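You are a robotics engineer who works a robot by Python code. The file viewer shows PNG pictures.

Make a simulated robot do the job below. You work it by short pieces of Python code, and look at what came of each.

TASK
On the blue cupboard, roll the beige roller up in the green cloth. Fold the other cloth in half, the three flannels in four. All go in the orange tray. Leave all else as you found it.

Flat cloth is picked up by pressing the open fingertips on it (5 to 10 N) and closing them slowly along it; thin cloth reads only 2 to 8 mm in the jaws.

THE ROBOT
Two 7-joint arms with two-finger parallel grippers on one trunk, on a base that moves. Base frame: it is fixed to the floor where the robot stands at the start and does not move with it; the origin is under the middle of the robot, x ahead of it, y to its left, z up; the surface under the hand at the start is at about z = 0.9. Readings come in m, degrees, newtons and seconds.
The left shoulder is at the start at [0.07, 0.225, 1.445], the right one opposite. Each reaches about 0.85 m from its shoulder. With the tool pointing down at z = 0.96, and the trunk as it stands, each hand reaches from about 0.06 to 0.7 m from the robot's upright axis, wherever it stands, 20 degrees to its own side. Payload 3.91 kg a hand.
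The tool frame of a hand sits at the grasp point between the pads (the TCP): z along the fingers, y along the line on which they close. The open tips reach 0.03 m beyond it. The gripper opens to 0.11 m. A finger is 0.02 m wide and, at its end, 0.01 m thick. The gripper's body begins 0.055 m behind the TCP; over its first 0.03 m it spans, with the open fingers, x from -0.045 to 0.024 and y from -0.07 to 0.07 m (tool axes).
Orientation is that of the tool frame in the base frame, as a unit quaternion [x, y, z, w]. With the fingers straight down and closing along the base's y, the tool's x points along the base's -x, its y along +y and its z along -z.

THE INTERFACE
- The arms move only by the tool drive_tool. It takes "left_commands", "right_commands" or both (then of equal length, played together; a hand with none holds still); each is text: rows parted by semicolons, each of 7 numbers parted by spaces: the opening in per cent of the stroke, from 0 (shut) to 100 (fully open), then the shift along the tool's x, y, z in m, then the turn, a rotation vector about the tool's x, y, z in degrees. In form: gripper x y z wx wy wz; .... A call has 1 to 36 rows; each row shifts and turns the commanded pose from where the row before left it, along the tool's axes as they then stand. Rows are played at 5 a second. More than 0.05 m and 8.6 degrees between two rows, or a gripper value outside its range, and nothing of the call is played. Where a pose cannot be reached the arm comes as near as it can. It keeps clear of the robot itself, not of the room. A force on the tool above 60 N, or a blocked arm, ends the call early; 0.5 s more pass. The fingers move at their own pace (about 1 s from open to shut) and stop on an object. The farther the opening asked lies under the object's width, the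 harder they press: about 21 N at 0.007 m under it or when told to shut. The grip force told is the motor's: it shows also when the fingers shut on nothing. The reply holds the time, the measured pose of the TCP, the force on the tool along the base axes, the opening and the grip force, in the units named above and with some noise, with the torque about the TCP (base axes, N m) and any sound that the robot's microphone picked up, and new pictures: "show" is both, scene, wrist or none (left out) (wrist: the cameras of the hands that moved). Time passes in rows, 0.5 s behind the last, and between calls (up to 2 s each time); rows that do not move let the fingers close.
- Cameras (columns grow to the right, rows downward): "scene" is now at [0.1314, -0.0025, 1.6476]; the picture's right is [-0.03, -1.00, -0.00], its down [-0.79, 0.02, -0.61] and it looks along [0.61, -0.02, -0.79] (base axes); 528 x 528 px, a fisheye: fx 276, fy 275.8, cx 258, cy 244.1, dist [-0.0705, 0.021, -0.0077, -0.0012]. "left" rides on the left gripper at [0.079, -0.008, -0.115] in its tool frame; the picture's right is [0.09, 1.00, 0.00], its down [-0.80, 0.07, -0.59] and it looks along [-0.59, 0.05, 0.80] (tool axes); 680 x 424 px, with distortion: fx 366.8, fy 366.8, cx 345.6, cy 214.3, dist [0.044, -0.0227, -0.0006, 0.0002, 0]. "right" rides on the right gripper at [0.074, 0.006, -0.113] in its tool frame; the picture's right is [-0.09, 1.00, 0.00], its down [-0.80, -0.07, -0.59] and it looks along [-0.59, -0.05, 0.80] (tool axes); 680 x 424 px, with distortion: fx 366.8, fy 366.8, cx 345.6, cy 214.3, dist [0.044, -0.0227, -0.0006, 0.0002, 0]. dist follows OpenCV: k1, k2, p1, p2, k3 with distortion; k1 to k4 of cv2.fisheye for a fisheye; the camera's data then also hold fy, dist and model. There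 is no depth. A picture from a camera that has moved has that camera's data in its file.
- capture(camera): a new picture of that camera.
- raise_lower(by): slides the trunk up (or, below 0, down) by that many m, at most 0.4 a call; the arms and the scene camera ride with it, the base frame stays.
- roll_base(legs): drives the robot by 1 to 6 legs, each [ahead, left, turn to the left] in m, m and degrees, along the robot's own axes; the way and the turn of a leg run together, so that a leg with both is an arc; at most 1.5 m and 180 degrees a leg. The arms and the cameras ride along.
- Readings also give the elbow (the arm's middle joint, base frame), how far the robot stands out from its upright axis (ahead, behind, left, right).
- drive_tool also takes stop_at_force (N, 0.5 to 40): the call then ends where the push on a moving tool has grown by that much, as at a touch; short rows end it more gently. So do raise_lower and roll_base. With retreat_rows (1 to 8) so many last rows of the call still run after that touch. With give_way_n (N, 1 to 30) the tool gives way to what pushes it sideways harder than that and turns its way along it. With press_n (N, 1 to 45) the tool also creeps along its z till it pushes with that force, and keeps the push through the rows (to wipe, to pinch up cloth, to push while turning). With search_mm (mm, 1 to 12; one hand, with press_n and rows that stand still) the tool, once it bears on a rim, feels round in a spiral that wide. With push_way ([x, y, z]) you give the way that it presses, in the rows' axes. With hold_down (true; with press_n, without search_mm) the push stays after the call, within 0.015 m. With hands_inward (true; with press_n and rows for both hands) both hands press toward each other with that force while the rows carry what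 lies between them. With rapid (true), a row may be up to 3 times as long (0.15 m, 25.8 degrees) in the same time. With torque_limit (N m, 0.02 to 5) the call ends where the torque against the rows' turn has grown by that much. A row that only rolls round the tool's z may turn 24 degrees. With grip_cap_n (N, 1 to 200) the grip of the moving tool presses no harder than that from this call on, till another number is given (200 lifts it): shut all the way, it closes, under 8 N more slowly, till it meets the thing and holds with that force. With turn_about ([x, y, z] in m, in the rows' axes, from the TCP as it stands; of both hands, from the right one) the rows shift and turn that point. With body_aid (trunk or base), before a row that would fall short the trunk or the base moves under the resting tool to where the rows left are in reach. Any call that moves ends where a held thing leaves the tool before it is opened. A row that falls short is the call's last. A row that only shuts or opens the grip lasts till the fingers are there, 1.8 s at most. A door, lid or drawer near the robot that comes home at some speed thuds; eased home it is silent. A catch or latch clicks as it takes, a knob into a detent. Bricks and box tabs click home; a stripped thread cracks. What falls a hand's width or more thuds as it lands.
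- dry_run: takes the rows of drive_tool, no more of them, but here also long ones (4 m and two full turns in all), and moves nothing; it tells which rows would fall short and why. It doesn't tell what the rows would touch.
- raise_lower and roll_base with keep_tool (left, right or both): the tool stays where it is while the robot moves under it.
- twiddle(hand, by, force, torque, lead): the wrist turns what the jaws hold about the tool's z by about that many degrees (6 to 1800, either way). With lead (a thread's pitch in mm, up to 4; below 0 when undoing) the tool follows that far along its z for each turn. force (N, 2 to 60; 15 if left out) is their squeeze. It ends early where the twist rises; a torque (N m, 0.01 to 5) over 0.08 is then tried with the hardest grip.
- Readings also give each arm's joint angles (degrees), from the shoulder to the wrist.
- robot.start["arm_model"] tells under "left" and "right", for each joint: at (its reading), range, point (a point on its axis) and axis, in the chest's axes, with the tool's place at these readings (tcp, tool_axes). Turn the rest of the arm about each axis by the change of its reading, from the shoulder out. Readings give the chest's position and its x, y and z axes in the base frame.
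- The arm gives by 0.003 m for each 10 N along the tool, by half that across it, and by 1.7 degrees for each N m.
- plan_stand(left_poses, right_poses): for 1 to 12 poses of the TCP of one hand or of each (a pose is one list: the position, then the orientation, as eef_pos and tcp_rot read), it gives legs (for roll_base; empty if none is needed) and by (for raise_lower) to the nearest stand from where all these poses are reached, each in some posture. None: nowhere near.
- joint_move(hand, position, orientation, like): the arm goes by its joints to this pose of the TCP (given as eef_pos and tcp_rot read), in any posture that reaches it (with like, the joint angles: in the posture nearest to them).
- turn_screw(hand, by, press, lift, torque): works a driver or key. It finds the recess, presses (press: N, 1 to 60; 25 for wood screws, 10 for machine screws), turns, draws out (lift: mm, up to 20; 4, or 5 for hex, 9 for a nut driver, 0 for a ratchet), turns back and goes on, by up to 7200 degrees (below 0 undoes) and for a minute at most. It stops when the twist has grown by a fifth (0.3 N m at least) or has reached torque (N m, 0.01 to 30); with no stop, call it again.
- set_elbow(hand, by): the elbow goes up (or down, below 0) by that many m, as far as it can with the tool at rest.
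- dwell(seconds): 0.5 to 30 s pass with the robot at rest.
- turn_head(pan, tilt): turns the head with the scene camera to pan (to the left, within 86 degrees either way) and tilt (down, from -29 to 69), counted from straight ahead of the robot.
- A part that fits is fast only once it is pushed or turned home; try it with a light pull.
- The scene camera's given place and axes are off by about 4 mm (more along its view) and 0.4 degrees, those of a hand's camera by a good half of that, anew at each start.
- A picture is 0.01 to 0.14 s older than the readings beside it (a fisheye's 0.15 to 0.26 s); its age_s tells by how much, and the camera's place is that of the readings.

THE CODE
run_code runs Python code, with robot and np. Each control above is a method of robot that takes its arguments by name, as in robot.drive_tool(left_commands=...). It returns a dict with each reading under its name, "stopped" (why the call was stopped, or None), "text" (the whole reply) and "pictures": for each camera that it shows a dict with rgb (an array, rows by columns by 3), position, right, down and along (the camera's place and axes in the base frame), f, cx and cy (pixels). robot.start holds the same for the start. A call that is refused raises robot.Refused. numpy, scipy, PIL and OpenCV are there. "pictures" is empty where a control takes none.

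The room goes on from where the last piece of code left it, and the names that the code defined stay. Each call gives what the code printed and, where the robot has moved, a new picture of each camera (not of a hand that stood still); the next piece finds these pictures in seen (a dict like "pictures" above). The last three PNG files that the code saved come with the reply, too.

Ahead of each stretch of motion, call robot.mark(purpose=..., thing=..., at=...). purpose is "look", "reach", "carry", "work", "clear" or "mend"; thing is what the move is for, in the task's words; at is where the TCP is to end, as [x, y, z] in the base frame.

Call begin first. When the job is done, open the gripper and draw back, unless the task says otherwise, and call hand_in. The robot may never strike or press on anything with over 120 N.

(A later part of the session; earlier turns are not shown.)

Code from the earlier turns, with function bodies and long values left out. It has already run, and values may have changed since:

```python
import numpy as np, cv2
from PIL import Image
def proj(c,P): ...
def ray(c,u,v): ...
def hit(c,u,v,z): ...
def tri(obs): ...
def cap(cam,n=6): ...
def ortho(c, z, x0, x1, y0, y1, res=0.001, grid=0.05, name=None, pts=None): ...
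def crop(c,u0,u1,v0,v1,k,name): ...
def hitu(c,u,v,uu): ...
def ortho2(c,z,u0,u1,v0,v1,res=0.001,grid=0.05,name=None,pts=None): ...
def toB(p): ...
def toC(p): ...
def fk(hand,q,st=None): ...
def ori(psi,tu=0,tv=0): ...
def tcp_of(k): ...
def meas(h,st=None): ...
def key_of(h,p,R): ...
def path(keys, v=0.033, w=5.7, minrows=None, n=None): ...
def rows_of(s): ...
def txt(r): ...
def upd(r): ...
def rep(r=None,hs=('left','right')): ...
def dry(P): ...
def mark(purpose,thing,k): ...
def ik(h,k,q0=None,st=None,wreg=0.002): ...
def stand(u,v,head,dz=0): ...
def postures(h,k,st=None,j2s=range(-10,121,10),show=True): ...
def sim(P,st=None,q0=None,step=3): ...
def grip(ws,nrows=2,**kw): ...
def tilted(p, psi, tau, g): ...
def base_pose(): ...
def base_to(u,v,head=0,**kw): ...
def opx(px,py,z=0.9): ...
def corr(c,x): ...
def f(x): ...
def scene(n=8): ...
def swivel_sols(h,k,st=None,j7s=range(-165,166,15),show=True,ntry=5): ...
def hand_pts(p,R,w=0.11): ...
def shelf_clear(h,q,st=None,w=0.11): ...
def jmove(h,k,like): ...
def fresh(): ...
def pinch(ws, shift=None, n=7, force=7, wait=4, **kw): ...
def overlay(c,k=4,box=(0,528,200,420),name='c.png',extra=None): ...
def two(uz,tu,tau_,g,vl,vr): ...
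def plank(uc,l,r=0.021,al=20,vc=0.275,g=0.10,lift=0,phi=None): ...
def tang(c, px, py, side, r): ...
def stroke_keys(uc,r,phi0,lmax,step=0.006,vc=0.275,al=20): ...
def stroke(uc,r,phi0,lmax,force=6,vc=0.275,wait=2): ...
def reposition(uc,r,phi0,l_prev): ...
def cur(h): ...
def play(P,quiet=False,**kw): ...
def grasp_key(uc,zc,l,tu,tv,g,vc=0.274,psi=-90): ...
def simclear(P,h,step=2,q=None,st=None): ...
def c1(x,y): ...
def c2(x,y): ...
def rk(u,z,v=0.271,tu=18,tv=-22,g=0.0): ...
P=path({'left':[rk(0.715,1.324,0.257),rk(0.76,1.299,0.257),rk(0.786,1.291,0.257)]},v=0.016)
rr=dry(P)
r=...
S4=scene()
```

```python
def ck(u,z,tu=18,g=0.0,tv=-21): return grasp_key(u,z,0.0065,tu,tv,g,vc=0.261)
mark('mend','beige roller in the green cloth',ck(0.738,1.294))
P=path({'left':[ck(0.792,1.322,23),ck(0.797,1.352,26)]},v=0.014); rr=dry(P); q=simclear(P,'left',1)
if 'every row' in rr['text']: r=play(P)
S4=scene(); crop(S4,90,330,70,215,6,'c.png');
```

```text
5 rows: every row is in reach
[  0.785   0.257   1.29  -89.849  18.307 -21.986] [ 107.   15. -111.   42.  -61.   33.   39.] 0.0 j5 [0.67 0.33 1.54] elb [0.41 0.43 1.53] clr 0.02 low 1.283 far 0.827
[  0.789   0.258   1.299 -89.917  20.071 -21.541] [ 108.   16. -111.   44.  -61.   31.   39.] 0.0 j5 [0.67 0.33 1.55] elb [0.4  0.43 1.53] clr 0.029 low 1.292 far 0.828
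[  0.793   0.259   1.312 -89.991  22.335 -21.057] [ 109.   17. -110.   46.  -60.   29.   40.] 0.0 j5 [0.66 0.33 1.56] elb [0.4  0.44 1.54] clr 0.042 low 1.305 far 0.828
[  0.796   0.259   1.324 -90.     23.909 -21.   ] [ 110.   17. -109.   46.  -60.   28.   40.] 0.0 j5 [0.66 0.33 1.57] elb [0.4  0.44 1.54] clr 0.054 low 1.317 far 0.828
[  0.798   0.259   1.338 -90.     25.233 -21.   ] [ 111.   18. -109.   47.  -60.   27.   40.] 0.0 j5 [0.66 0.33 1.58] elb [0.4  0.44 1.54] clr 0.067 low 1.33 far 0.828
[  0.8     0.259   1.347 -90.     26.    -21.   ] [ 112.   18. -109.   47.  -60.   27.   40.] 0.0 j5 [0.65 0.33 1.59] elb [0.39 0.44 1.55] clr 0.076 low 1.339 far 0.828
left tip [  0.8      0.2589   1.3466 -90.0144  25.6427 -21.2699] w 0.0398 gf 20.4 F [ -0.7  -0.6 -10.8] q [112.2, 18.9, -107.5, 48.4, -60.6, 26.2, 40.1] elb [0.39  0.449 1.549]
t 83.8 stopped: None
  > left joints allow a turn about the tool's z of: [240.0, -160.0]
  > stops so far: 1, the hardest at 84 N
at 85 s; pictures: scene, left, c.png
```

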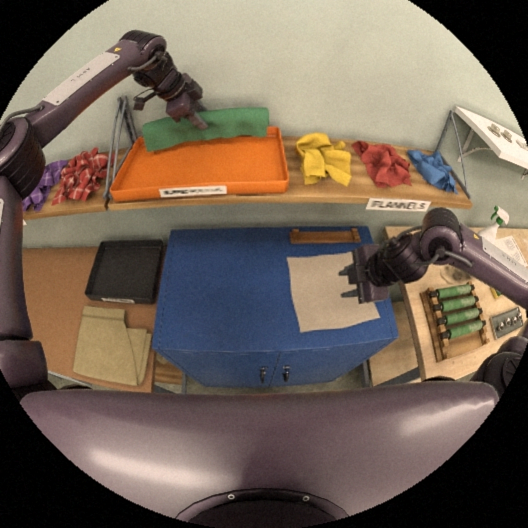

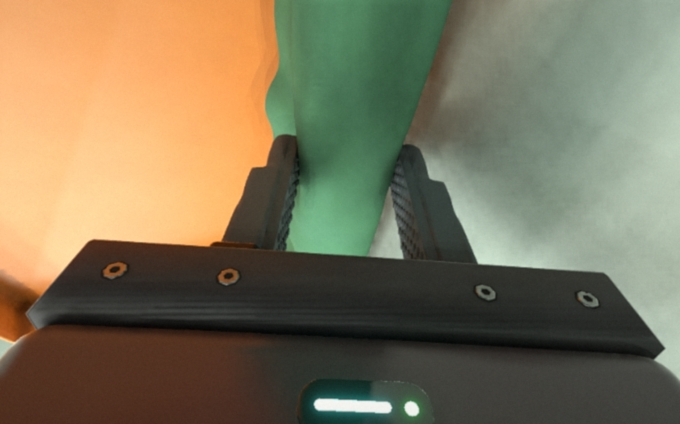

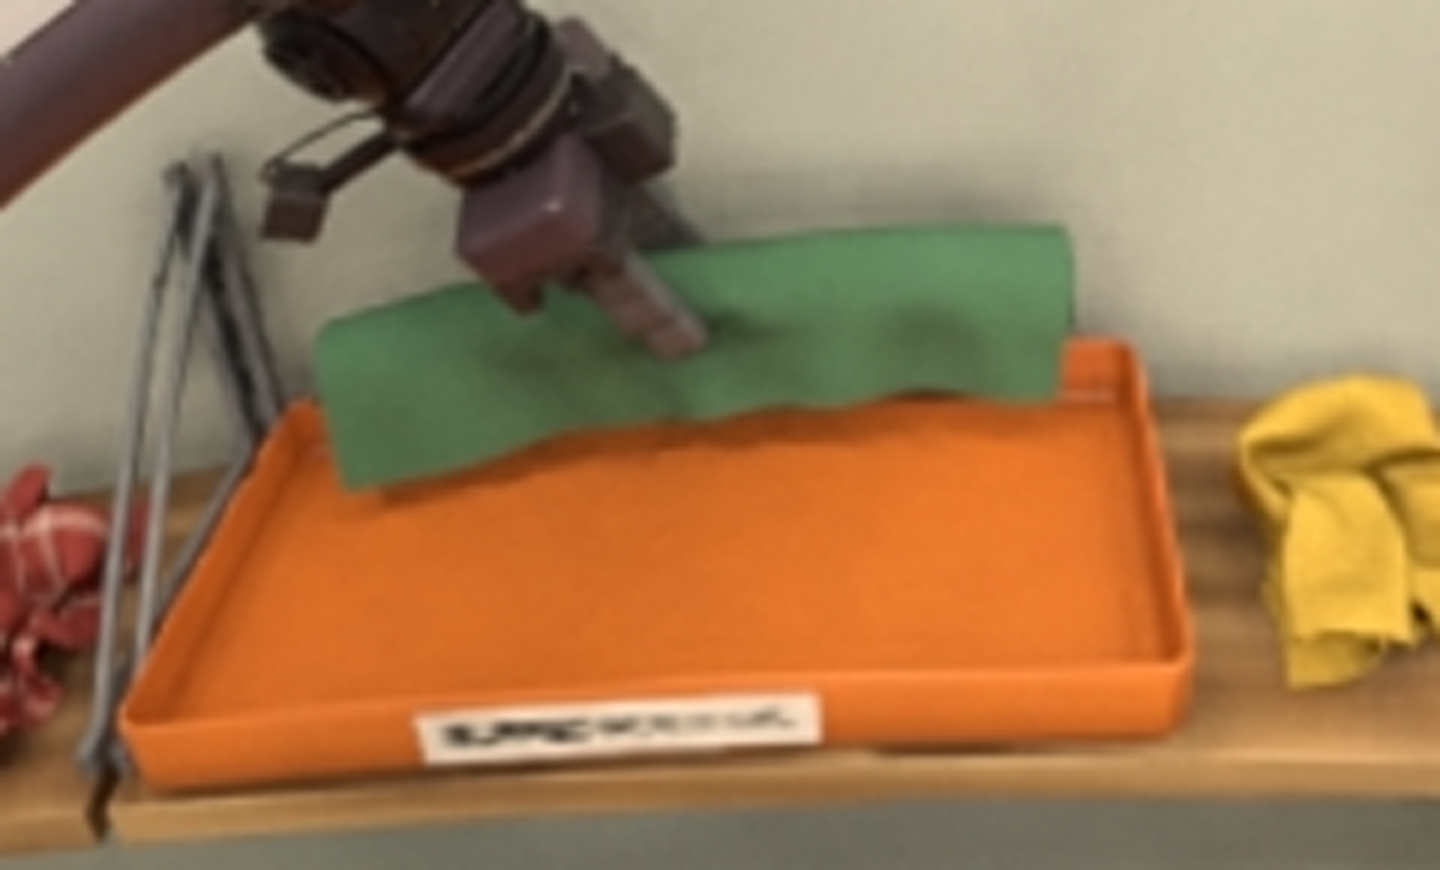

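```python
P=path({'left':[ck(0.794,1.336,25),ck(0.777,1.322,23),ck(0.754,1.308,20),ck(0.733,1.298,18)]},v=0.010); rr=dry(P)
if 'every row' in rr['text']:
    r=play(P)
    if not r['stopped']: r=play(path({'left':[ck(0.732,1.286,18)]},v=0.003),stop_at_force=9)
S4=scene(); crop(S4,90,330,70,215,6,'c.png');
```

```text
9 rows: every row is in reach
left tip [  0.7352   0.2596   1.2918 -89.9498  18.2621 -20.9158] w 0.0398 gf 20.1 F [-0.2  0.6 -9.2] q [109.3, 28.3, -103.5, 66.2, -64.0, 21.1, 45.1] elb [0.379 0.496 1.531]
t 87.9 stopped: None
  > left joints allow a turn about the tool's z of: [240.0, -140.0]
  > stops so far: 1, the hardest at 84 N
left tip [  0.7349   0.2591   1.29   -90.2829  18.3794 -20.821 ] w 0.0398 gf 20.2 F [ 0.3  0.4 -6.2] q [109.0, 28.5, -103.3, 66.4, -63.9, 20.7, 44.8] elb [0.379 0.496 1.529]
t 89.3 stopped: stopped in row 4 (left hand): the force on the tool changed by as much as was asked; the commanded pose now lies on the row's line, as far along as the tool got
  > left joints allow a turn about the tool's z of: [240.0, -140.0]
  > stops so far: 1, the hardest at 84 N
  > stopped in row 4 (left hand): the force on the tool changed by as much as was asked; the commanded pose now lies on the row's line, as far along as the tool got
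at 89 s; pictures: scene, left, c.png
```

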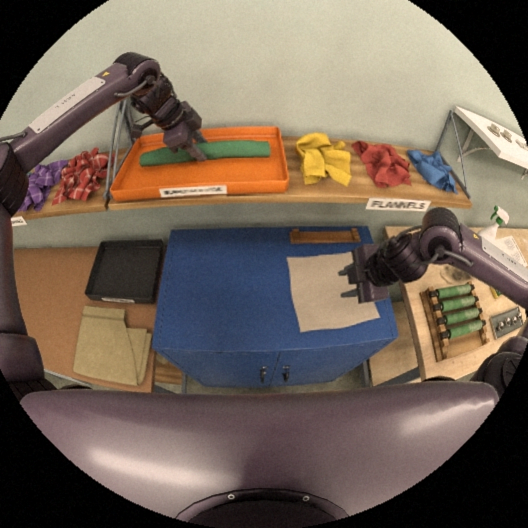

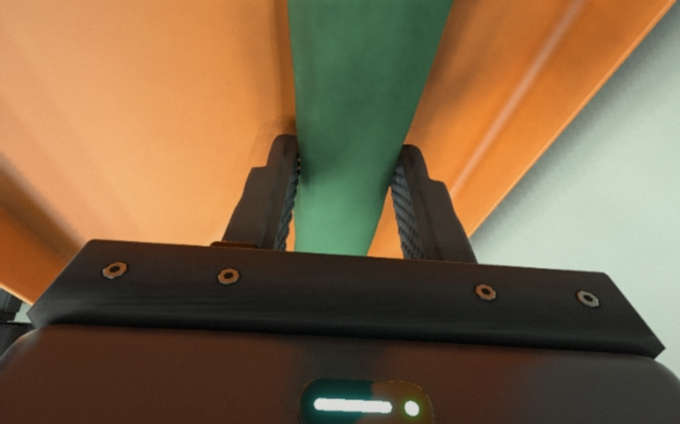

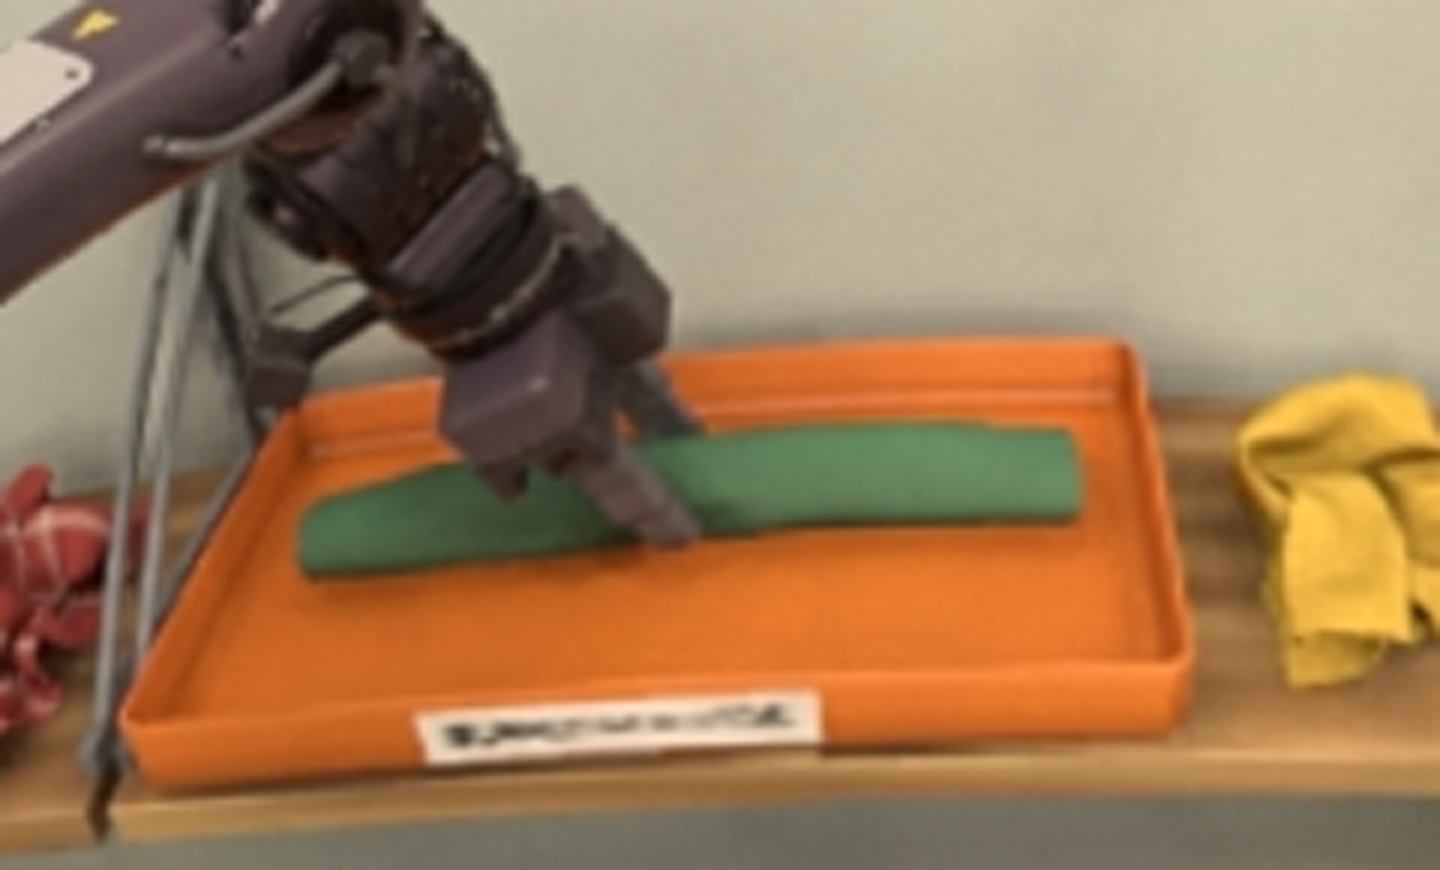

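```python
k=cur('left'); W=0.045; rr_=0.0200; l0=0.009
def yz(tu): a=np.radians(tu); return np.array([np.cos(a),np.sin(a)]),np.array([np.sin(a),-np.cos(a)])
y_,z_=yz(18.3); C0=np.array([k[0],k[2]])-(l0-0.0036)*z_; C0[1]-=0.0015; print(C0)
def from_E(E,tu):
    y_,z_=yz(tu); t=E+W/2*y_-0.0036*z_; return [t[0],k[1],t[1],-90,tu,-21,W]
n_=lambda ph: np.array([np.sin(np.radians(ph)),np.cos(np.radians(ph))])
ks=[]
for s in (0,0,0,0.0045,0.009):
    ks.append(from_E(C0+[s,0]+rr_*n_(-71.7)+(l0-s)*z_,18.3))
for ph,tu in zip((-60,-49,-37,-26),(20,22,24,26)):
    s=l0+0.0205*np.radians(ph+71.7); ks.append(from_E(C0+[s,0]+(rr_-0.0005)*n_(ph),tu))
y_,z_=yz(26)
for d in (0.005,0.01): ks.append(from_E(C0+[s+d,0]+(rr_-0.001)*n_(-26)+d*y_,26))
s+=0.01
ks.append(from_E(C0+[s+0.0205*np.radians(14),0]+(rr_-0.001)*n_(-12)+0.01*y_,26))
e=np.array(ks[-1]); ks+= [e+[0.001,0,0.008,0,0,0,0],e+[-0.006,0,0.025,0,0,0,0],e+[-0.025,0,0.04,0,0,0,0]]
P={'left':np.array([k]+ks)}; print(P['left'][:,:5])
print(max(hand_pts(*tcp_of(x),W)[:,0].max() for x in ks))
rr=dry(P); mark('work','beige roller in the green cloth',ks[-4])
if 'every row' in rr['text']: r=play(P)
S4=scene(); crop(S4,90,330,70,215,6,'c.png');
```

```text
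[0.7332 1.2936]
[[  0.7349   0.2591   1.29   -90.2829  18.3794]
 [  0.7372   0.2591   1.3018 -90.      18.3   ]
 [  0.7372   0.2591   1.3018 -90.      18.3   ]
 [  0.7372   0.2591   1.3018 -90.      18.3   ]
 [  0.7403   0.2591   1.3061 -90.      18.3   ]
 [  0.7434   0.2591   1.3103 -90.      18.3   ]
 [  0.7494   0.2591   1.3144 -90.      20.    ]
 [  0.7551   0.2591   1.3181 -90.      22.    ]
 [  0.7619   0.2591   1.3216 -90.      24.    ]
 [  0.7686   0.2591   1.3242 -90.      26.    ]
 [  0.7783   0.2591   1.326  -90.      26.    ]
 [  0.7878   0.2591   1.3281 -90.      26.    ]
 [  0.7972   0.2591   1.3297 -90.      26.    ]
 [  0.7982   0.2591   1.3377 -90.      26.    ]
 [  0.7912   0.2591   1.3547 -90.      26.    ]
 [  0.7722   0.2591   1.3697 -90.      26.    ]]
0.8282587493398899
15 rows: every row is in reach
left tip [  0.7711   0.2592   1.3699 -90.0144  25.4996 -21.1028] w 0.0449 gf 0.1 F [ 0.3 -2.3 -1.5] q [114.0, 23.7, -102.1, 56.5, -65.5, 21.8, 41.4] elb [0.379 0.473 1.556]
t 93.3 stopped: None
  > left joints allow a turn about the tool's z of: [240.0, -140.0]
  > stops so far: 1, the hardest at 84 N
at 93 s; pictures: scene, left, c.png
```

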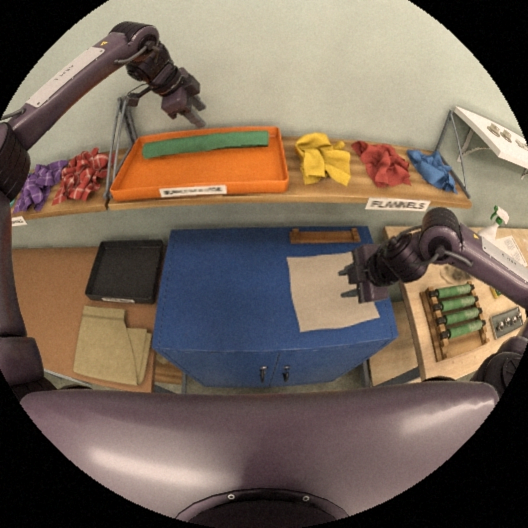

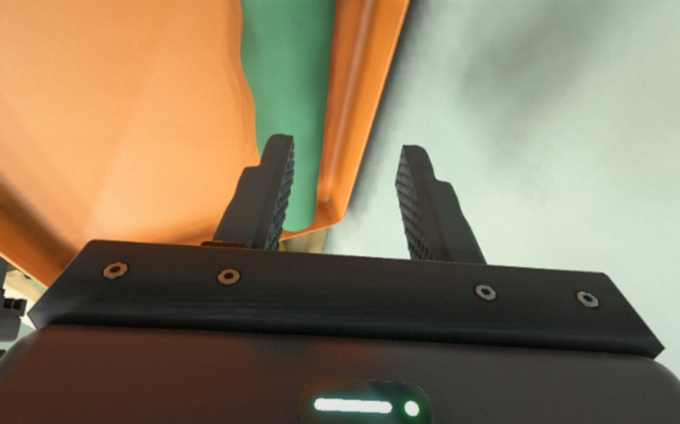

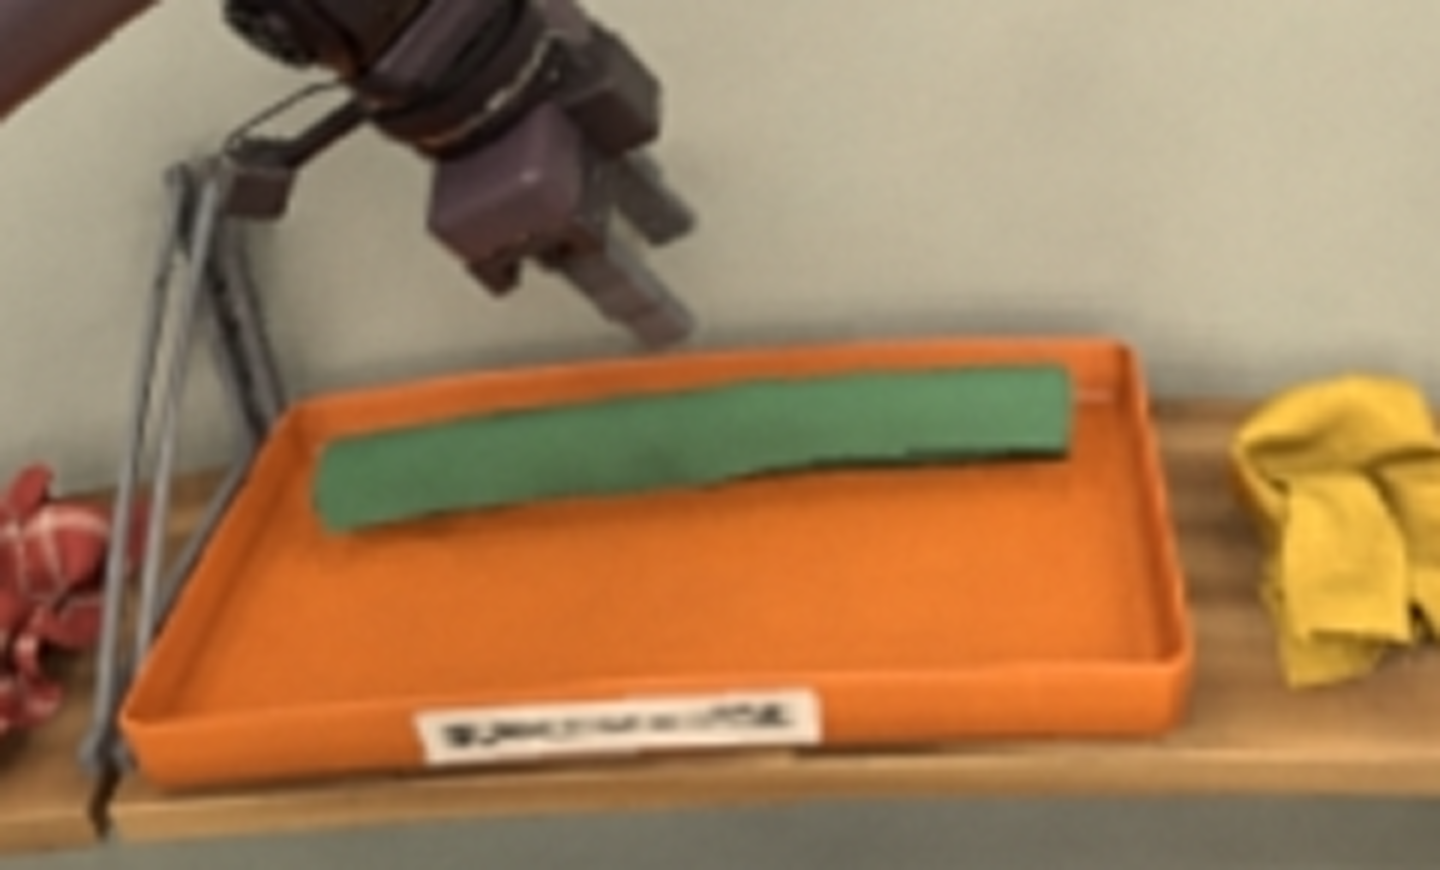

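```python
ks=[[0.64,0.25,1.385,-90,22,-20,0.04],[0.49,0.22,1.34,-89,14,-19,0.035],[0.455,0.16,1.17,-87,6,-17,0.03],[0.455,0.11,1.03,-86,2,-15,0.03]]
P=path({'left':ks},v=0.038); rr=dry(P); q=simclear(P,'left')
mark('clear','beige roller in the green cloth',ks[-1])
if 'every row' in rr['text']:
    r=play(P)
    mark('reach','beige cloth',tilted([0.457,-0.014,0.903],-86,12,0.03))
    if not r['stopped']: r=base_to(0.05,0.04,0)
S4=scene(); R2=cap('right',3); L2=cap('left',3)
ims=[ortho2(c,0.9005,0.38,0.76,-0.3,0.1,0.0006,0.02) for c in (S4,L2,R2)]; Image.fromarray(np.hstack(ims)).save('o1.png')
```

```text
17 rows: every row is in reach
[  0.771   0.259   1.37  -90.014  25.5   -21.103] [ 114.   22. -103.   54.  -65.   23.   41.] 0.0 j5 [0.63 0.34 1.61] elb [0.38 0.47 1.56] clr 0.09 low 1.353 far 0.801
[  0.705   0.255   1.38  -90.009  23.896 -20.532] [117.  32. -98.  75. -69.  18.  50.] 0.0 j5 [0.57 0.34 1.63] elb [0.36 0.51 1.56] clr 0.101 low 1.364 far 0.737
[  0.625   0.248   1.384 -89.983  21.453 -19.899] [119.  40. -94.  94. -74.  17.  60.] 0.0 j5 [0.5  0.33 1.64] elb [0.33 0.55 1.56] clr 0.107 low 1.37 far 0.661
[  0.542   0.236   1.368 -89.58   17.719 -19.46 ] [120.  46. -90. 111. -77.  18.  72.] 0.0 j5 [0.43 0.32 1.62] elb [0.31 0.57 1.56] clr 0.112 low 1.356 far 0.585
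[  0.489   0.219   1.338 -88.966  13.804 -18.966] [118.  47. -89. 121. -76.  19.  82.] 0.0 j5 [0.4  0.31 1.6 ] elb [0.31 0.58 1.55] clr 0.109 low 1.329 far 0.537
[  0.468   0.197   1.281 -88.183  10.338 -18.255] [113.  44. -92. 124. -72.  13.  87.] 0.0 j5 [0.4  0.29 1.55] elb [0.33 0.56 1.53] clr 0.1 low 1.274 far 0.522
[  0.456   0.171   1.203 -87.316   7.189 -17.401] [104.  38. -98. 122. -67.   4.  89.] 0.0 j5 [0.41 0.26 1.48] elb [0.36 0.54 1.5 ] clr 0.08 low 1.197 far 0.517
[  0.455   0.145   1.128 -86.663   4.653 -16.421] [  96.   30. -103.  115.  -62.   -3.   87.] 0.0 j5 [0.44 0.23 1.41] elb [0.39 0.5  1.47] clr 0.074 low 1.123 far 0.52
[  0.455   0.117   1.051 -86.136   2.545 -15.302] [  87.   22. -109.  104.  -56.   -7.   84.] 0.0 j5 [0.45 0.2  1.33] elb [0.4  0.46 1.43] clr 0.088 low 1.047 far 0.524
[  0.455   0.11    1.03  -86.      2.    -15.   ] [  85.   19. -110.  101.  -55.   -8.   83.] 0.0 j5 [0.45 0.19 1.31] elb [0.41 0.45 1.41] clr 0.085 low 1.027 far 0.525
left tip [  0.4572   0.1089   1.0284 -86.1672   1.9981 -15.1181] w 0.0298 gf 0.1 F [-1.1 -1.6  0.1] q [88.9, 18.0, -114.2, 101.9, -50.7, -6.0, 85.1] elb [0.409 0.446 1.431]
t 97.9 stopped: None
  > left joints allow a turn about the tool's z of: [280.0, -100.0]
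  > stops so far: 1, the hardest at 84 N
base [ 0.053  0.042 -0.2  ] [0.46, 0.26, 0.36, 0.58]
left tip [  0.4602  -0.0008   1.0285 -86.2568   1.9069 -15.0272] w 0.0298 gf 0.1 F [-0.9 -1.8  1.4] q [88.9, 18.0, -114.2, 101.9, -50.7, -6.0, 85.1] elb [0.414 0.338 1.431]
right tip [ 0.4701 -0.1696  1.1084 94.4604 18.1985 13.9957] w 0.0398 gf 0.1 F [ 4.   0.1 -6. ] q [63.5, 74.5, -75.4, 129.7, -62.8, -17.8, 43.1] elb [ 0.211 -0.47   1.405]
t 99.8 stopped: None
  > stops so far: 1, the hardest at 84 N
at 100 s; pictures: scene, right, left
```

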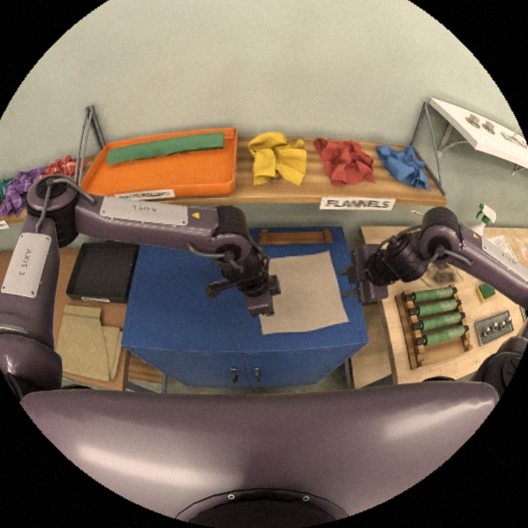

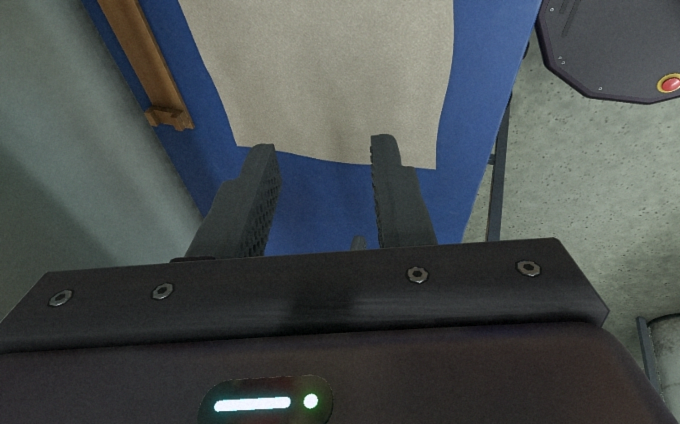

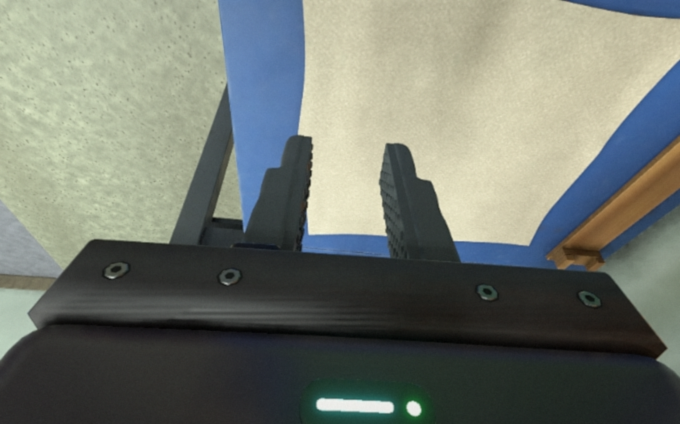

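View /workdir/runs/start0/o1.png

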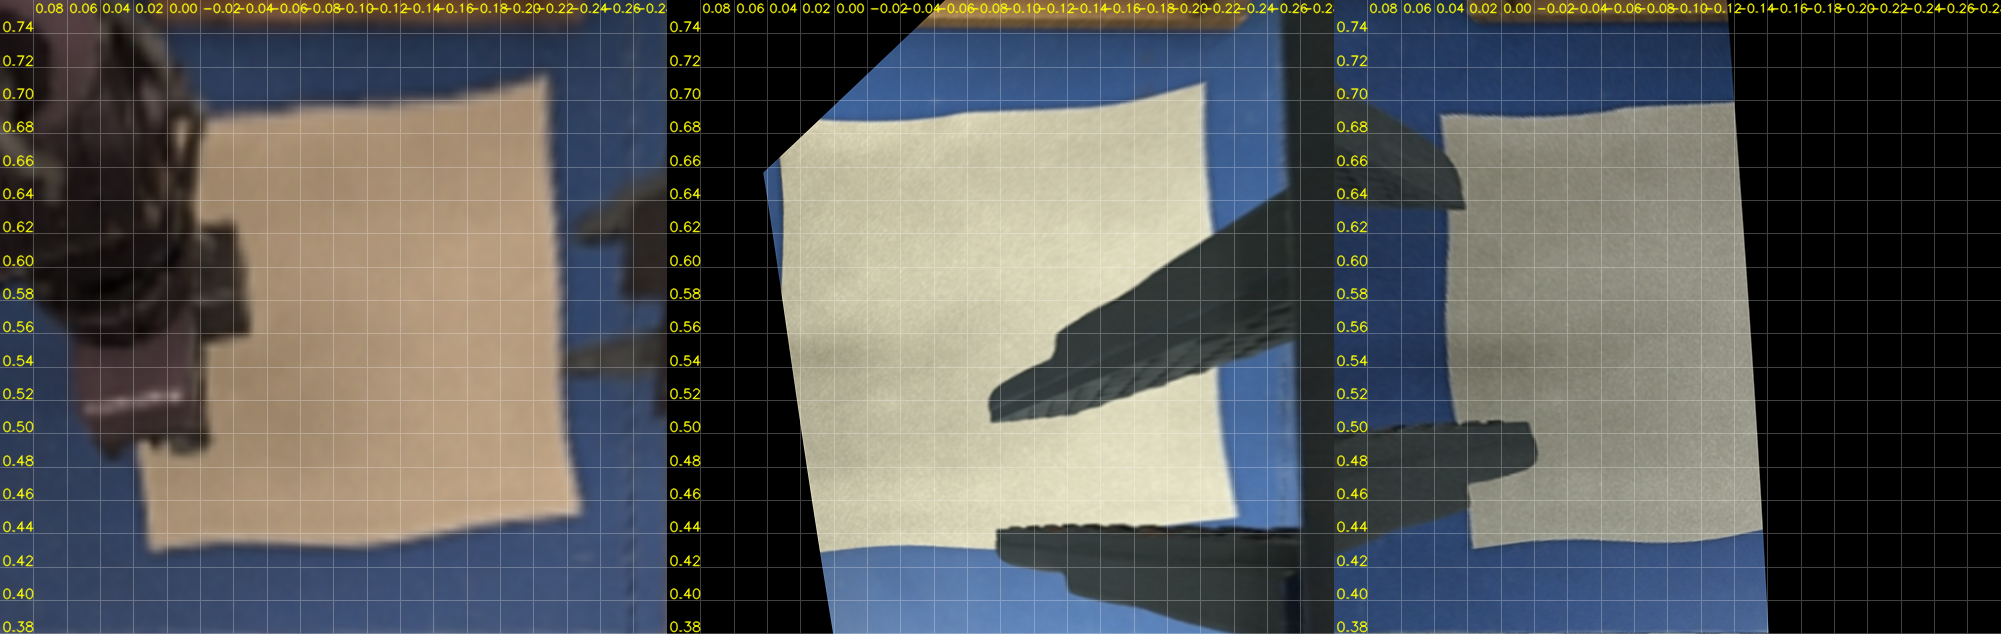

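```python
import os; print(os.getcwd())
def foldplan(NL,NR,FL,FR,inset=0.03,w0=0.03,over=0.002,tau=12,tu_end=25,zend=0.917,apex=0.058):
    NL,NR,FL,FR=map(np.array,(NL,NR,FL,FR)); out={}
    e1=(FL-NL+FR-NR); e1/=np.linalg.norm(e1); e2=np.array([-e1[1],e1[0]]); ang=np.degrees(np.arctan2(e1[1],e1[0]))
    sh=0.01-over+w0
    for h,N,F,sg in(('left',NL,FL,-1),('right',NR,FR,1)):
        p0=N+sg*inset*e2+(sh-w0/2)*e1; p1=N+sg*inset*e2+sh*e1; p2=F+sg*inset*e2-sh*e1
        psi=sg*90+ang
        def kk(p,z,tu,g):
            t=tu*e1+sg*tau*e2; return [p[0],p[1],z,psi,t[0],t[1],g]
        arc=[kk(p1+(p2-p1)*f,z,tu_end*a,0) for f,z,a in((0.08,0.925,0.1),(0.3,0.9+apex*0.9,0.5),(0.55,0.9+apex,0.85),(0.82,0.9+apex*0.72,1),(1,zend,1))]
        out[h]=dict(pre=kk(p0,0.9065,0,w0),shift=p1-p0,arc=arc,e1=e1)
    return out
FP=foldplan((0.431,0.017),(0.451,-0.244),(0.692,0.032),(0.714,-0.226))
P=path({h:[FP[h]['pre']]+FP[h]['arc'] for h in FP}); dry(P)
for h in P: simclear(P,h)
```

```text
/workdir/runs/start0
14 rows: every row is in reach
[  0.46   -0.001   1.029 -86.257   1.907 -15.027] [  89.   18. -114.  101.  -51.   -5.   85.] 0.0 j5 [0.46 0.08 1.31] elb [0.41 0.33 1.43] clr 0.082 low 1.026 far 0.53
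[  0.459  -0.004   0.992 -86.299   1.562 -14.197] [  85.   15. -117.   96.  -48.   -7.   82.] 0.0 j5 [0.46 0.07 1.28] elb [0.42 0.32 1.41] clr 0.072 low 0.989 far 0.529
[  0.457  -0.008   0.941 -86.357   1.082 -13.031] [  79.   10. -120.   88.  -45.   -7.   79.] 0.0 j5 [0.46 0.06 1.23] elb [0.41 0.3  1.38] clr 0.071 low 0.939 far 0.528
[  0.456  -0.011   0.908 -86.394   0.771 -12.103] [  76.    7. -122.   82.  -43.   -7.   77.] 0.0 j5 [0.46 0.05 1.2 ] elb [0.41 0.28 1.36] clr 0.081 low 0.906 far 0.527
[  0.495  -0.009   0.932 -86.396   4.933 -11.713] [  79.    8. -121.   81.  -44.   -8.   77.] 0.0 j5 [0.48 0.05 1.22] elb [0.42 0.28 1.38] clr 0.055 low 0.929 far 0.56
[  0.542  -0.007   0.955 -86.396  16.667 -10.974] [  82.    8. -122.   84.  -41.  -18.   77.] 0.0 j5 [0.48 0.05 1.23] elb [0.42 0.28 1.39] clr 0.051 low 0.95 far 0.586
[  0.603  -0.003   0.951 -86.396  24.862 -10.458] [  81.    5. -125.   75.  -35.  -20.   73.] 0.0 j5 [0.5  0.06 1.22] elb [0.42 0.27 1.39] clr 0.031 low 0.945 far 0.632
[  0.656  -0.      0.917 -86.396  25.705 -10.405] [  75.   -1. -127.   56.  -30.  -12.   67.] 0.0 j5 [0.54 0.06 1.18] elb [0.41 0.24 1.36] clr 0.025 low 0.911 far 0.683
[ 0.47  -0.17   1.108 94.46  18.199 13.996] [ 63.  74. -75. 129. -63. -18.  43.] 0.0 j5 [ 0.4  -0.25  1.38] elb [ 0.21 -0.47  1.4 ] clr 0.088 low 1.096 far 0.513
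[ 0.47  -0.183  1.048 94.204 12.523 13.391] [ 59.  70. -79. 119. -59. -17.  36.] 0.0 j5 [ 0.42 -0.27  1.32] elb [ 0.23 -0.47  1.38] clr 0.097 low 1.039 far 0.522
[ 0.471 -0.2    0.964 93.847  4.64  12.551] [ 55.  62. -84. 102. -57. -13.  28.] 0.0 j5 [ 0.46 -0.28  1.25] elb [ 0.25 -0.45  1.35] clr 0.083 low 0.959 far 0.535
[ 0.472 -0.212  0.909 93.616 -0.486 12.005] [ 53.  55. -87.  89. -56.  -9.  23.] 0.0 j5 [ 0.48 -0.28  1.19] elb [ 0.27 -0.42  1.33] clr 0.075 low 0.907 far 0.544
[ 0.512 -0.21   0.932 93.604  3.425 12.239] [ 56.  54. -85.  88. -56.  -9.  23.] 0.0 j5 [ 0.5  -0.28  1.22] elb [ 0.28 -0.42  1.34] clr 0.047 low 0.929 far 0.578
[ 0.559 -0.207  0.955 93.604 15.158 12.978] [ 55.  57. -84.  91. -46. -14.  20.] 0.0 j5 [ 0.49 -0.29  1.23] elb [ 0.27 -0.43  1.34] clr 0.053 low 0.95 far 0.606
[ 0.62  -0.202  0.951 93.604 23.353 13.494] [ 55.  52. -84.  83. -37. -14.  14.] 0.0 j5 [ 0.51 -0.29  1.21] elb [ 0.29 -0.41  1.33] clr 0.04 low 0.945 far 0.654
[ 0.674 -0.198  0.917 93.604 24.196 13.548] [ 56.  40. -85.  64. -35.  -8.   9.] 0.0 j5 [ 0.56 -0.28  1.18] elb [ 0.32 -0.37  1.31] clr 0.032 low 0.911 far 0.706
at 100 s; pictures: scene
```

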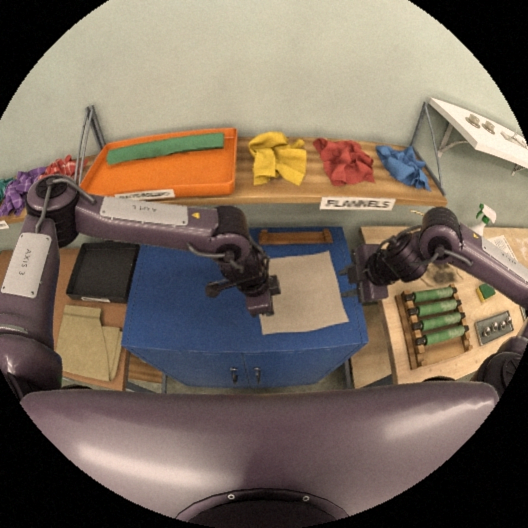

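```python
FP=foldplan((0.4315,0.017),(0.449,-0.245),(0.691,0.034),(0.712,-0.226),tu_end=31,zend=0.919,w0=0.032)
P=path({h:[np.array(FP[h]['pre'])+[0,0,0.03,0,0,0,0],FP[h]['pre']] for h in FP},v=[0.035,0.014]); rr=dry(P)
mark('reach','beige cloth',FP['left']['pre'])
if 'every row' in rr['text']:
    r=play(P)
    if not r['stopped']:
        mark('work','beige cloth',FP['left']['arc'][-1])
        r=pinch(('left','right'),{h:FP[h]['shift'] for h in FP},n=6,wait=3)
```

```text
8 rows: every row is in reach
left tip [  0.4578  -0.0097   0.9063 -86.2896   0.7913 -11.9721] w 0.0318 gf 0.0 F [-0.5 -2.1  0.1] q [75.2, 7.4, -121.3, 82.0, -43.3, -8.1, 77.4] elb [0.409 0.285 1.359]
right tip [ 0.4702 -0.212   0.9075 94.1967 -0.9255 11.8854] w 0.0318 gf 0.1 F [ 1.7 -2.4 -5.1] q [50.8, 55.7, -84.4, 89.5, -56.6, -9.8, 21.9] elb [ 0.266 -0.423  1.33 ]
t 102.5 stopped: None
  > left joints allow a turn about the tool's z of: [270.0, -210.0]
  > right joints allow a turn about the tool's z of: [160.0, -210.0]
  > stops so far: 1, the hardest at 84 N
left tip [  0.473   -0.0111   0.9033 -86.1275   1.043  -12.219 ] w 0.0044 gf 3.7 F [-2.5  0.   7.6] q [74.6, 6.4, -120.9, 77.8, -43.1, -5.9, 75.5] elb [0.409 0.28  1.356]
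right tip [ 0.4856 -0.2089  0.903  94.3587 -0.8635 11.7994] w 0.007 gf 10.1 F [-0.7 -2.6  4.9] q [51.6, 52.5, -84.2, 84.7, -57.3, -8.9, 20.4] elb [ 0.278 -0.412  1.323]
t 105.0 stopped: None
  > left joints allow a turn about the tool's z of: [270.0, -200.0]
  > right joints allow a turn about the tool's z of: [160.0, -220.0]
  > stops so far: 1, the hardest at 84 N
at 105 s; pictures: scene, right, left
```

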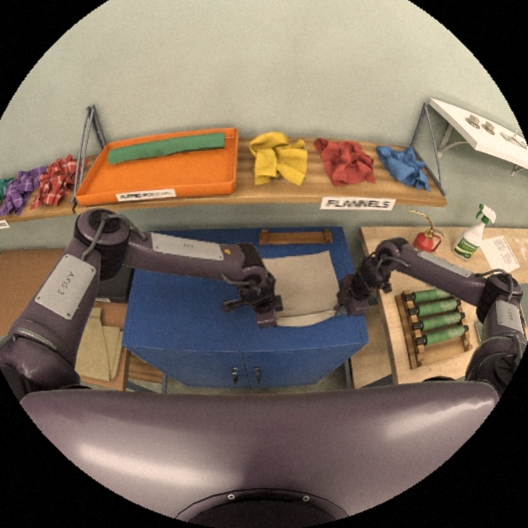

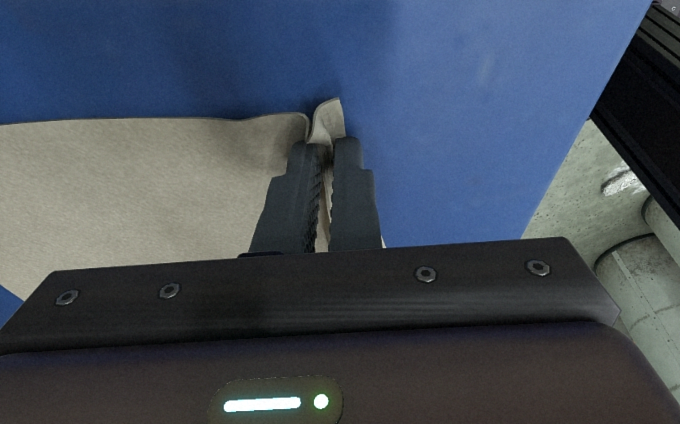

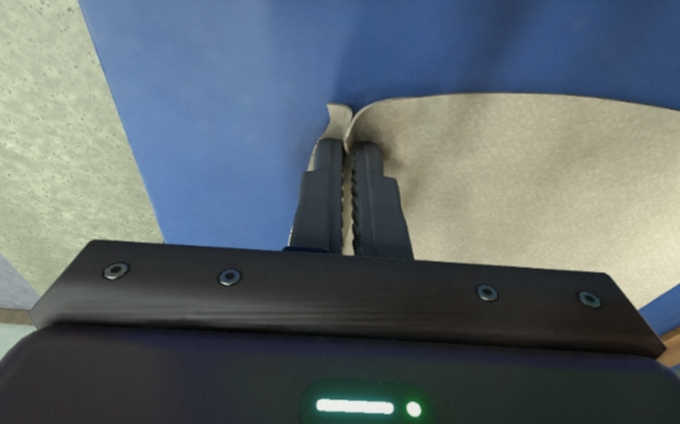

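```python
R2=cap('right',3); L2=cap('left',3); S4=scene()
a=crop(L2,260,460,60,260,4,'c.png'); b=crop(R2,220,420,60,260,4,'c.png'); Image.fromarray(np.hstack([a,b])).save('c.png')
crop(S4,220,400,230,350,8,'c2.png');
r=robot.capture(camera='left'); print(r.keys(), r['text'][:300])
```

```text
dict_keys(['stopped', 'text', 'taken', 'pictures']) taken
at 105 s; pictures: c.png, c2.png
```

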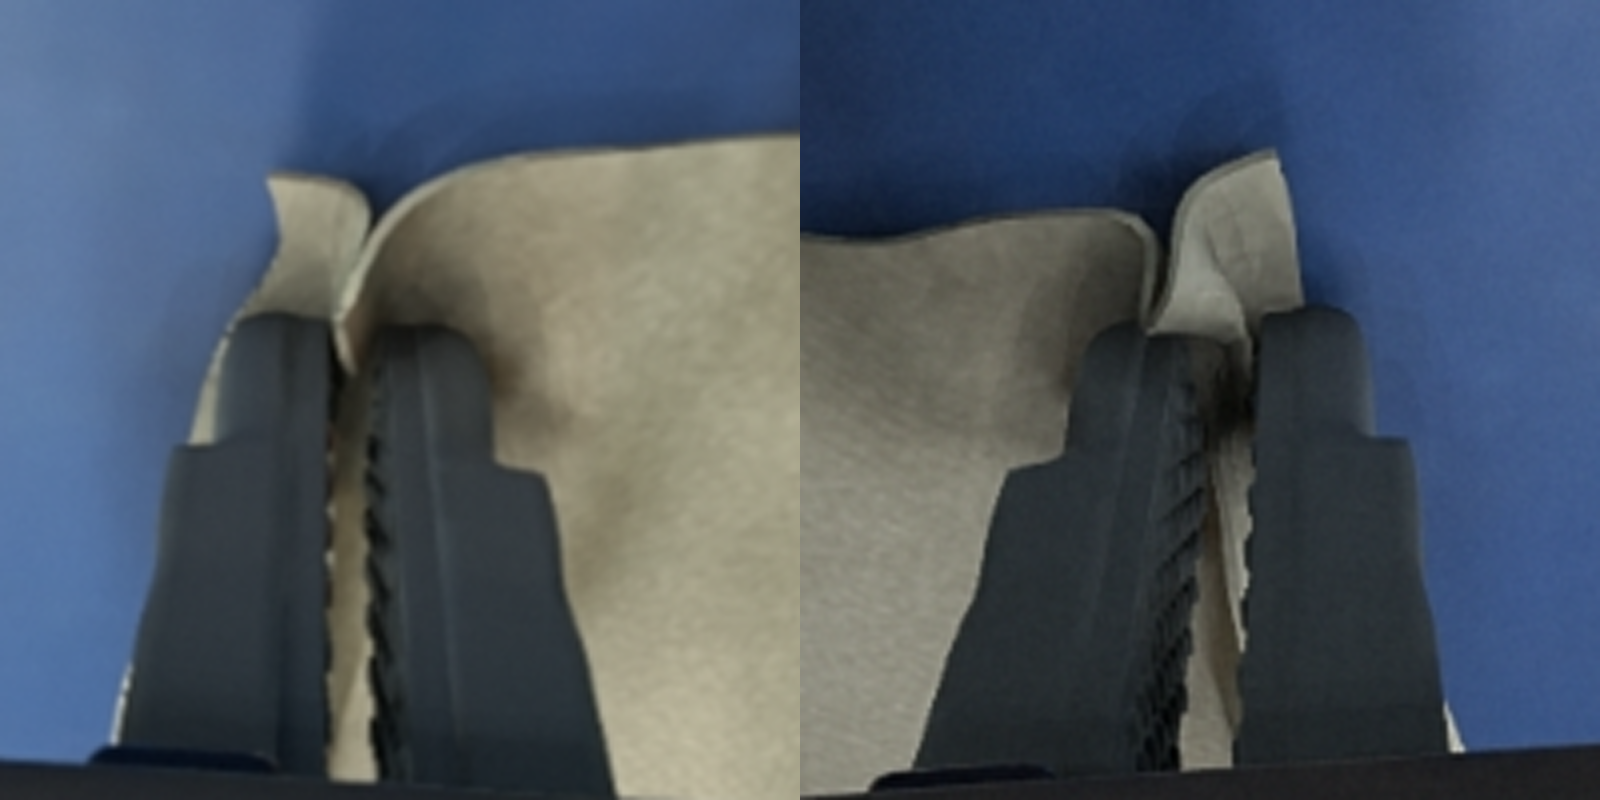

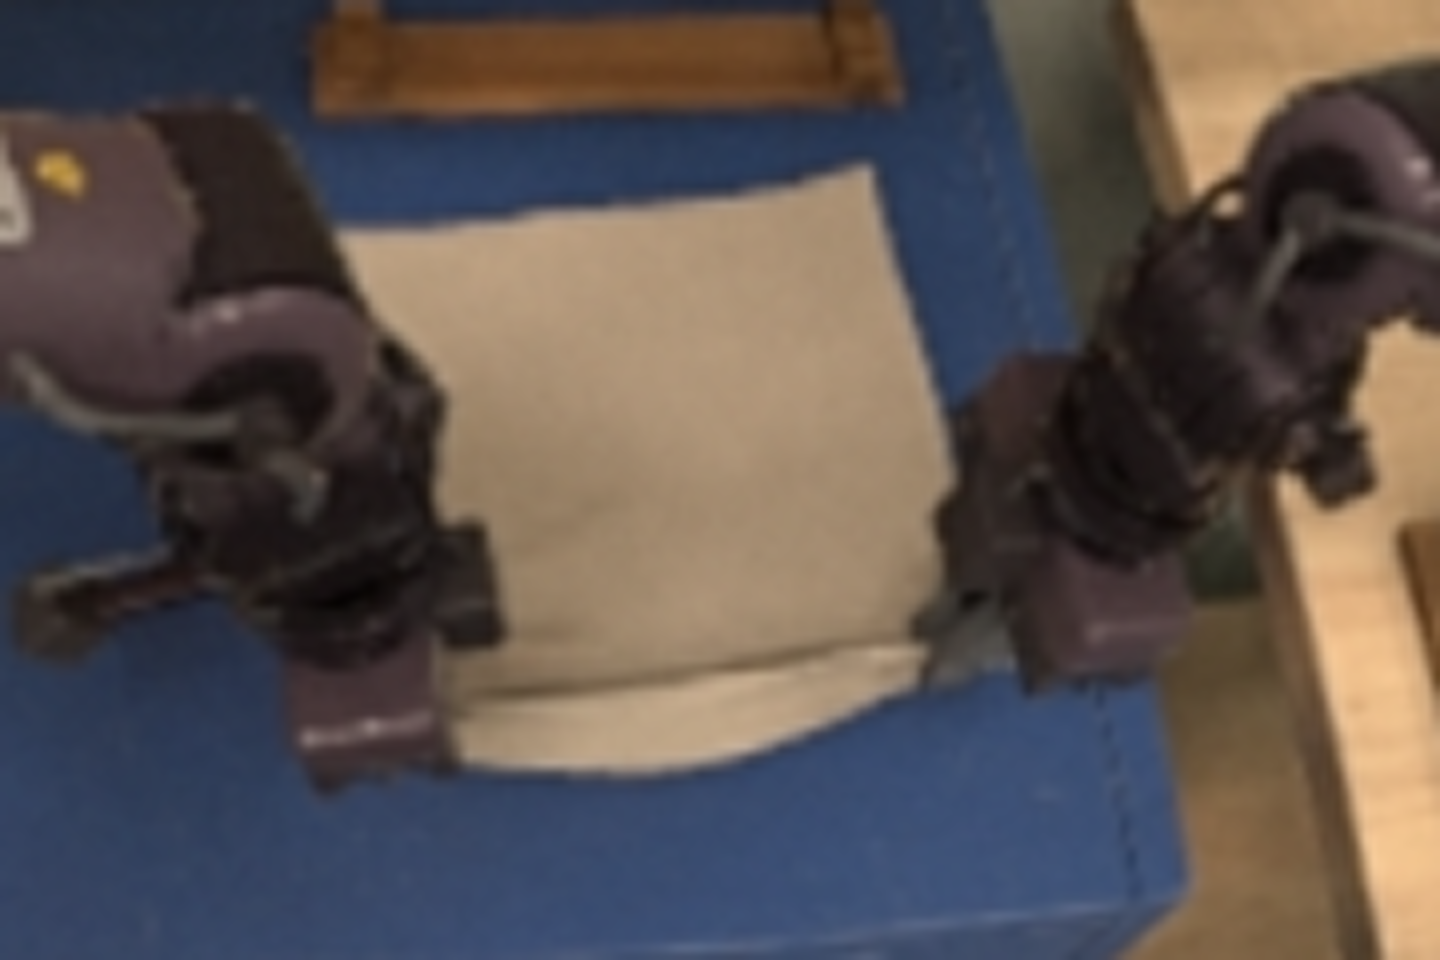

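```python
def hold(P,n=1):
    return {h:np.vstack([s[:1]]*n+[s]) for h,s in P.items()}
P=hold(path({h:FP[h]['arc'] for h in FP},v=0.018),2); rr=dry(P)
for h in P: simclear(P,h,3)
if 'every row' in rr['text']: r=play(P)
S4=scene(); crop(S4,220,400,230,350,8,'c2.png');
```

```text
14 rows: every row is in reach
[  0.473  -0.012   0.9   -86.127   1.043 -12.219] [  74.    6. -121.   76.  -43.   -5.   75.] 0.0 j5 [0.47 0.05 1.19] elb [0.41 0.28 1.35] clr 0.073 low 0.898 far 0.544
[  0.48   -0.01    0.914 -86.081   2.381 -11.983] [  76.    6. -121.   78.  -44.   -6.   76.] 0.0 j5 [0.48 0.05 1.2 ] elb [0.41 0.28 1.36] clr 0.065 low 0.911 far 0.549
[  0.523  -0.007   0.951 -86.059  15.031 -10.99 ] [  81.    8. -121.   85.  -42.  -18.   78.] 0.0 j5 [0.47 0.05 1.23] elb [0.41 0.29 1.39] clr 0.062 low 0.946 far 0.571
[  0.578  -0.003   0.958 -86.059  27.911 -10.105] [  81.    6. -124.   82.  -36.  -28.   76.] 0.0 j5 [0.48 0.06 1.22] elb [0.42 0.28 1.39] clr 0.058 low 0.951 far 0.601
[  0.627  -0.      0.939 -86.059  31.752  -9.841] [  78.    3. -127.   70.  -30.  -26.   71.] 0.0 j5 [0.5  0.06 1.19] elb [0.41 0.26 1.37] clr 0.045 low 0.932 far 0.642
[  0.653   0.001   0.919 -86.059  31.752  -9.841] [  75.   -0. -128.   60.  -27.  -21.   68.] 0.0 j5 [0.52 0.06 1.17] elb [0.41 0.25 1.36] clr 0.044 low 0.912 far 0.669
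[ 0.486 -0.208  0.9   94.359 -0.863 11.799] [ 52.  51. -84.  83. -57.  -8.  20.] 0.0 j5 [ 0.49 -0.28  1.19] elb [ 0.28 -0.41  1.32] clr 0.068 low 0.898 far 0.559
[ 0.493 -0.21   0.914 94.079  0.607 11.993] [ 52.  53. -84.  85. -57.  -9.  20.] 0.0 j5 [ 0.5  -0.28  1.2 ] elb [ 0.28 -0.41  1.33] clr 0.06 low 0.911 far 0.564
[ 0.537 -0.209  0.951 93.941 13.385 12.953] [ 52.  59. -81.  93. -48. -14.  19.] 0.0 j5 [ 0.48 -0.29  1.23] elb [ 0.26 -0.43  1.34] clr 0.066 low 0.946 far 0.588
[ 0.594 -0.204  0.958 93.941 26.261 13.838] [ 50.  58. -82.  91. -32. -17.  13.] 0.0 j5 [ 0.47 -0.29  1.21] elb [ 0.26 -0.43  1.33] clr 0.073 low 0.951 far 0.622
[ 0.643 -0.201  0.939 93.941 30.102 14.102] [ 50.  50. -82.  79. -27. -14.   8.] 0.0 j5 [ 0.5  -0.29  1.18] elb [ 0.28 -0.41  1.32] clr 0.065 low 0.932 far 0.664
[ 0.67  -0.199  0.919 93.941 30.102 14.102] [ 51.  44. -83.  69. -27. -11.   6.] 0.0 j5 [ 0.53 -0.28  1.16] elb [ 0.3  -0.38  1.3 ] clr 0.061 low 0.912 far 0.691
left tip [  0.6535   0.0023   0.9187 -86.2022  31.5607  -9.6527] w 0.002 gf 20.5 F [-0.2  1.  -0.2] q [73.9, 2.5, -124.5, 62.6, -28.3, -23.7, 64.4] elb [0.408 0.26  1.351]
right tip [ 0.6706 -0.2007  0.9182 93.7052 29.8335 13.9703] w 0.0066 gf 9.5 F [ 1.7 -0.9 -6.6] q [49.8, 45.2, -80.6, 71.0, -27.3, -12.4, 5.2] elb [ 0.296 -0.385  1.302]
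t 108.4 stopped: None
  > left joints allow a turn about the tool's z of: [260.0, -230.0]
  > right joints allow a turn about the tool's z of: [270.0, -220.0]
  > stops so far: 1, the hardest at 84 N
at 108 s; pictures: scene, right, left, c2.png
```

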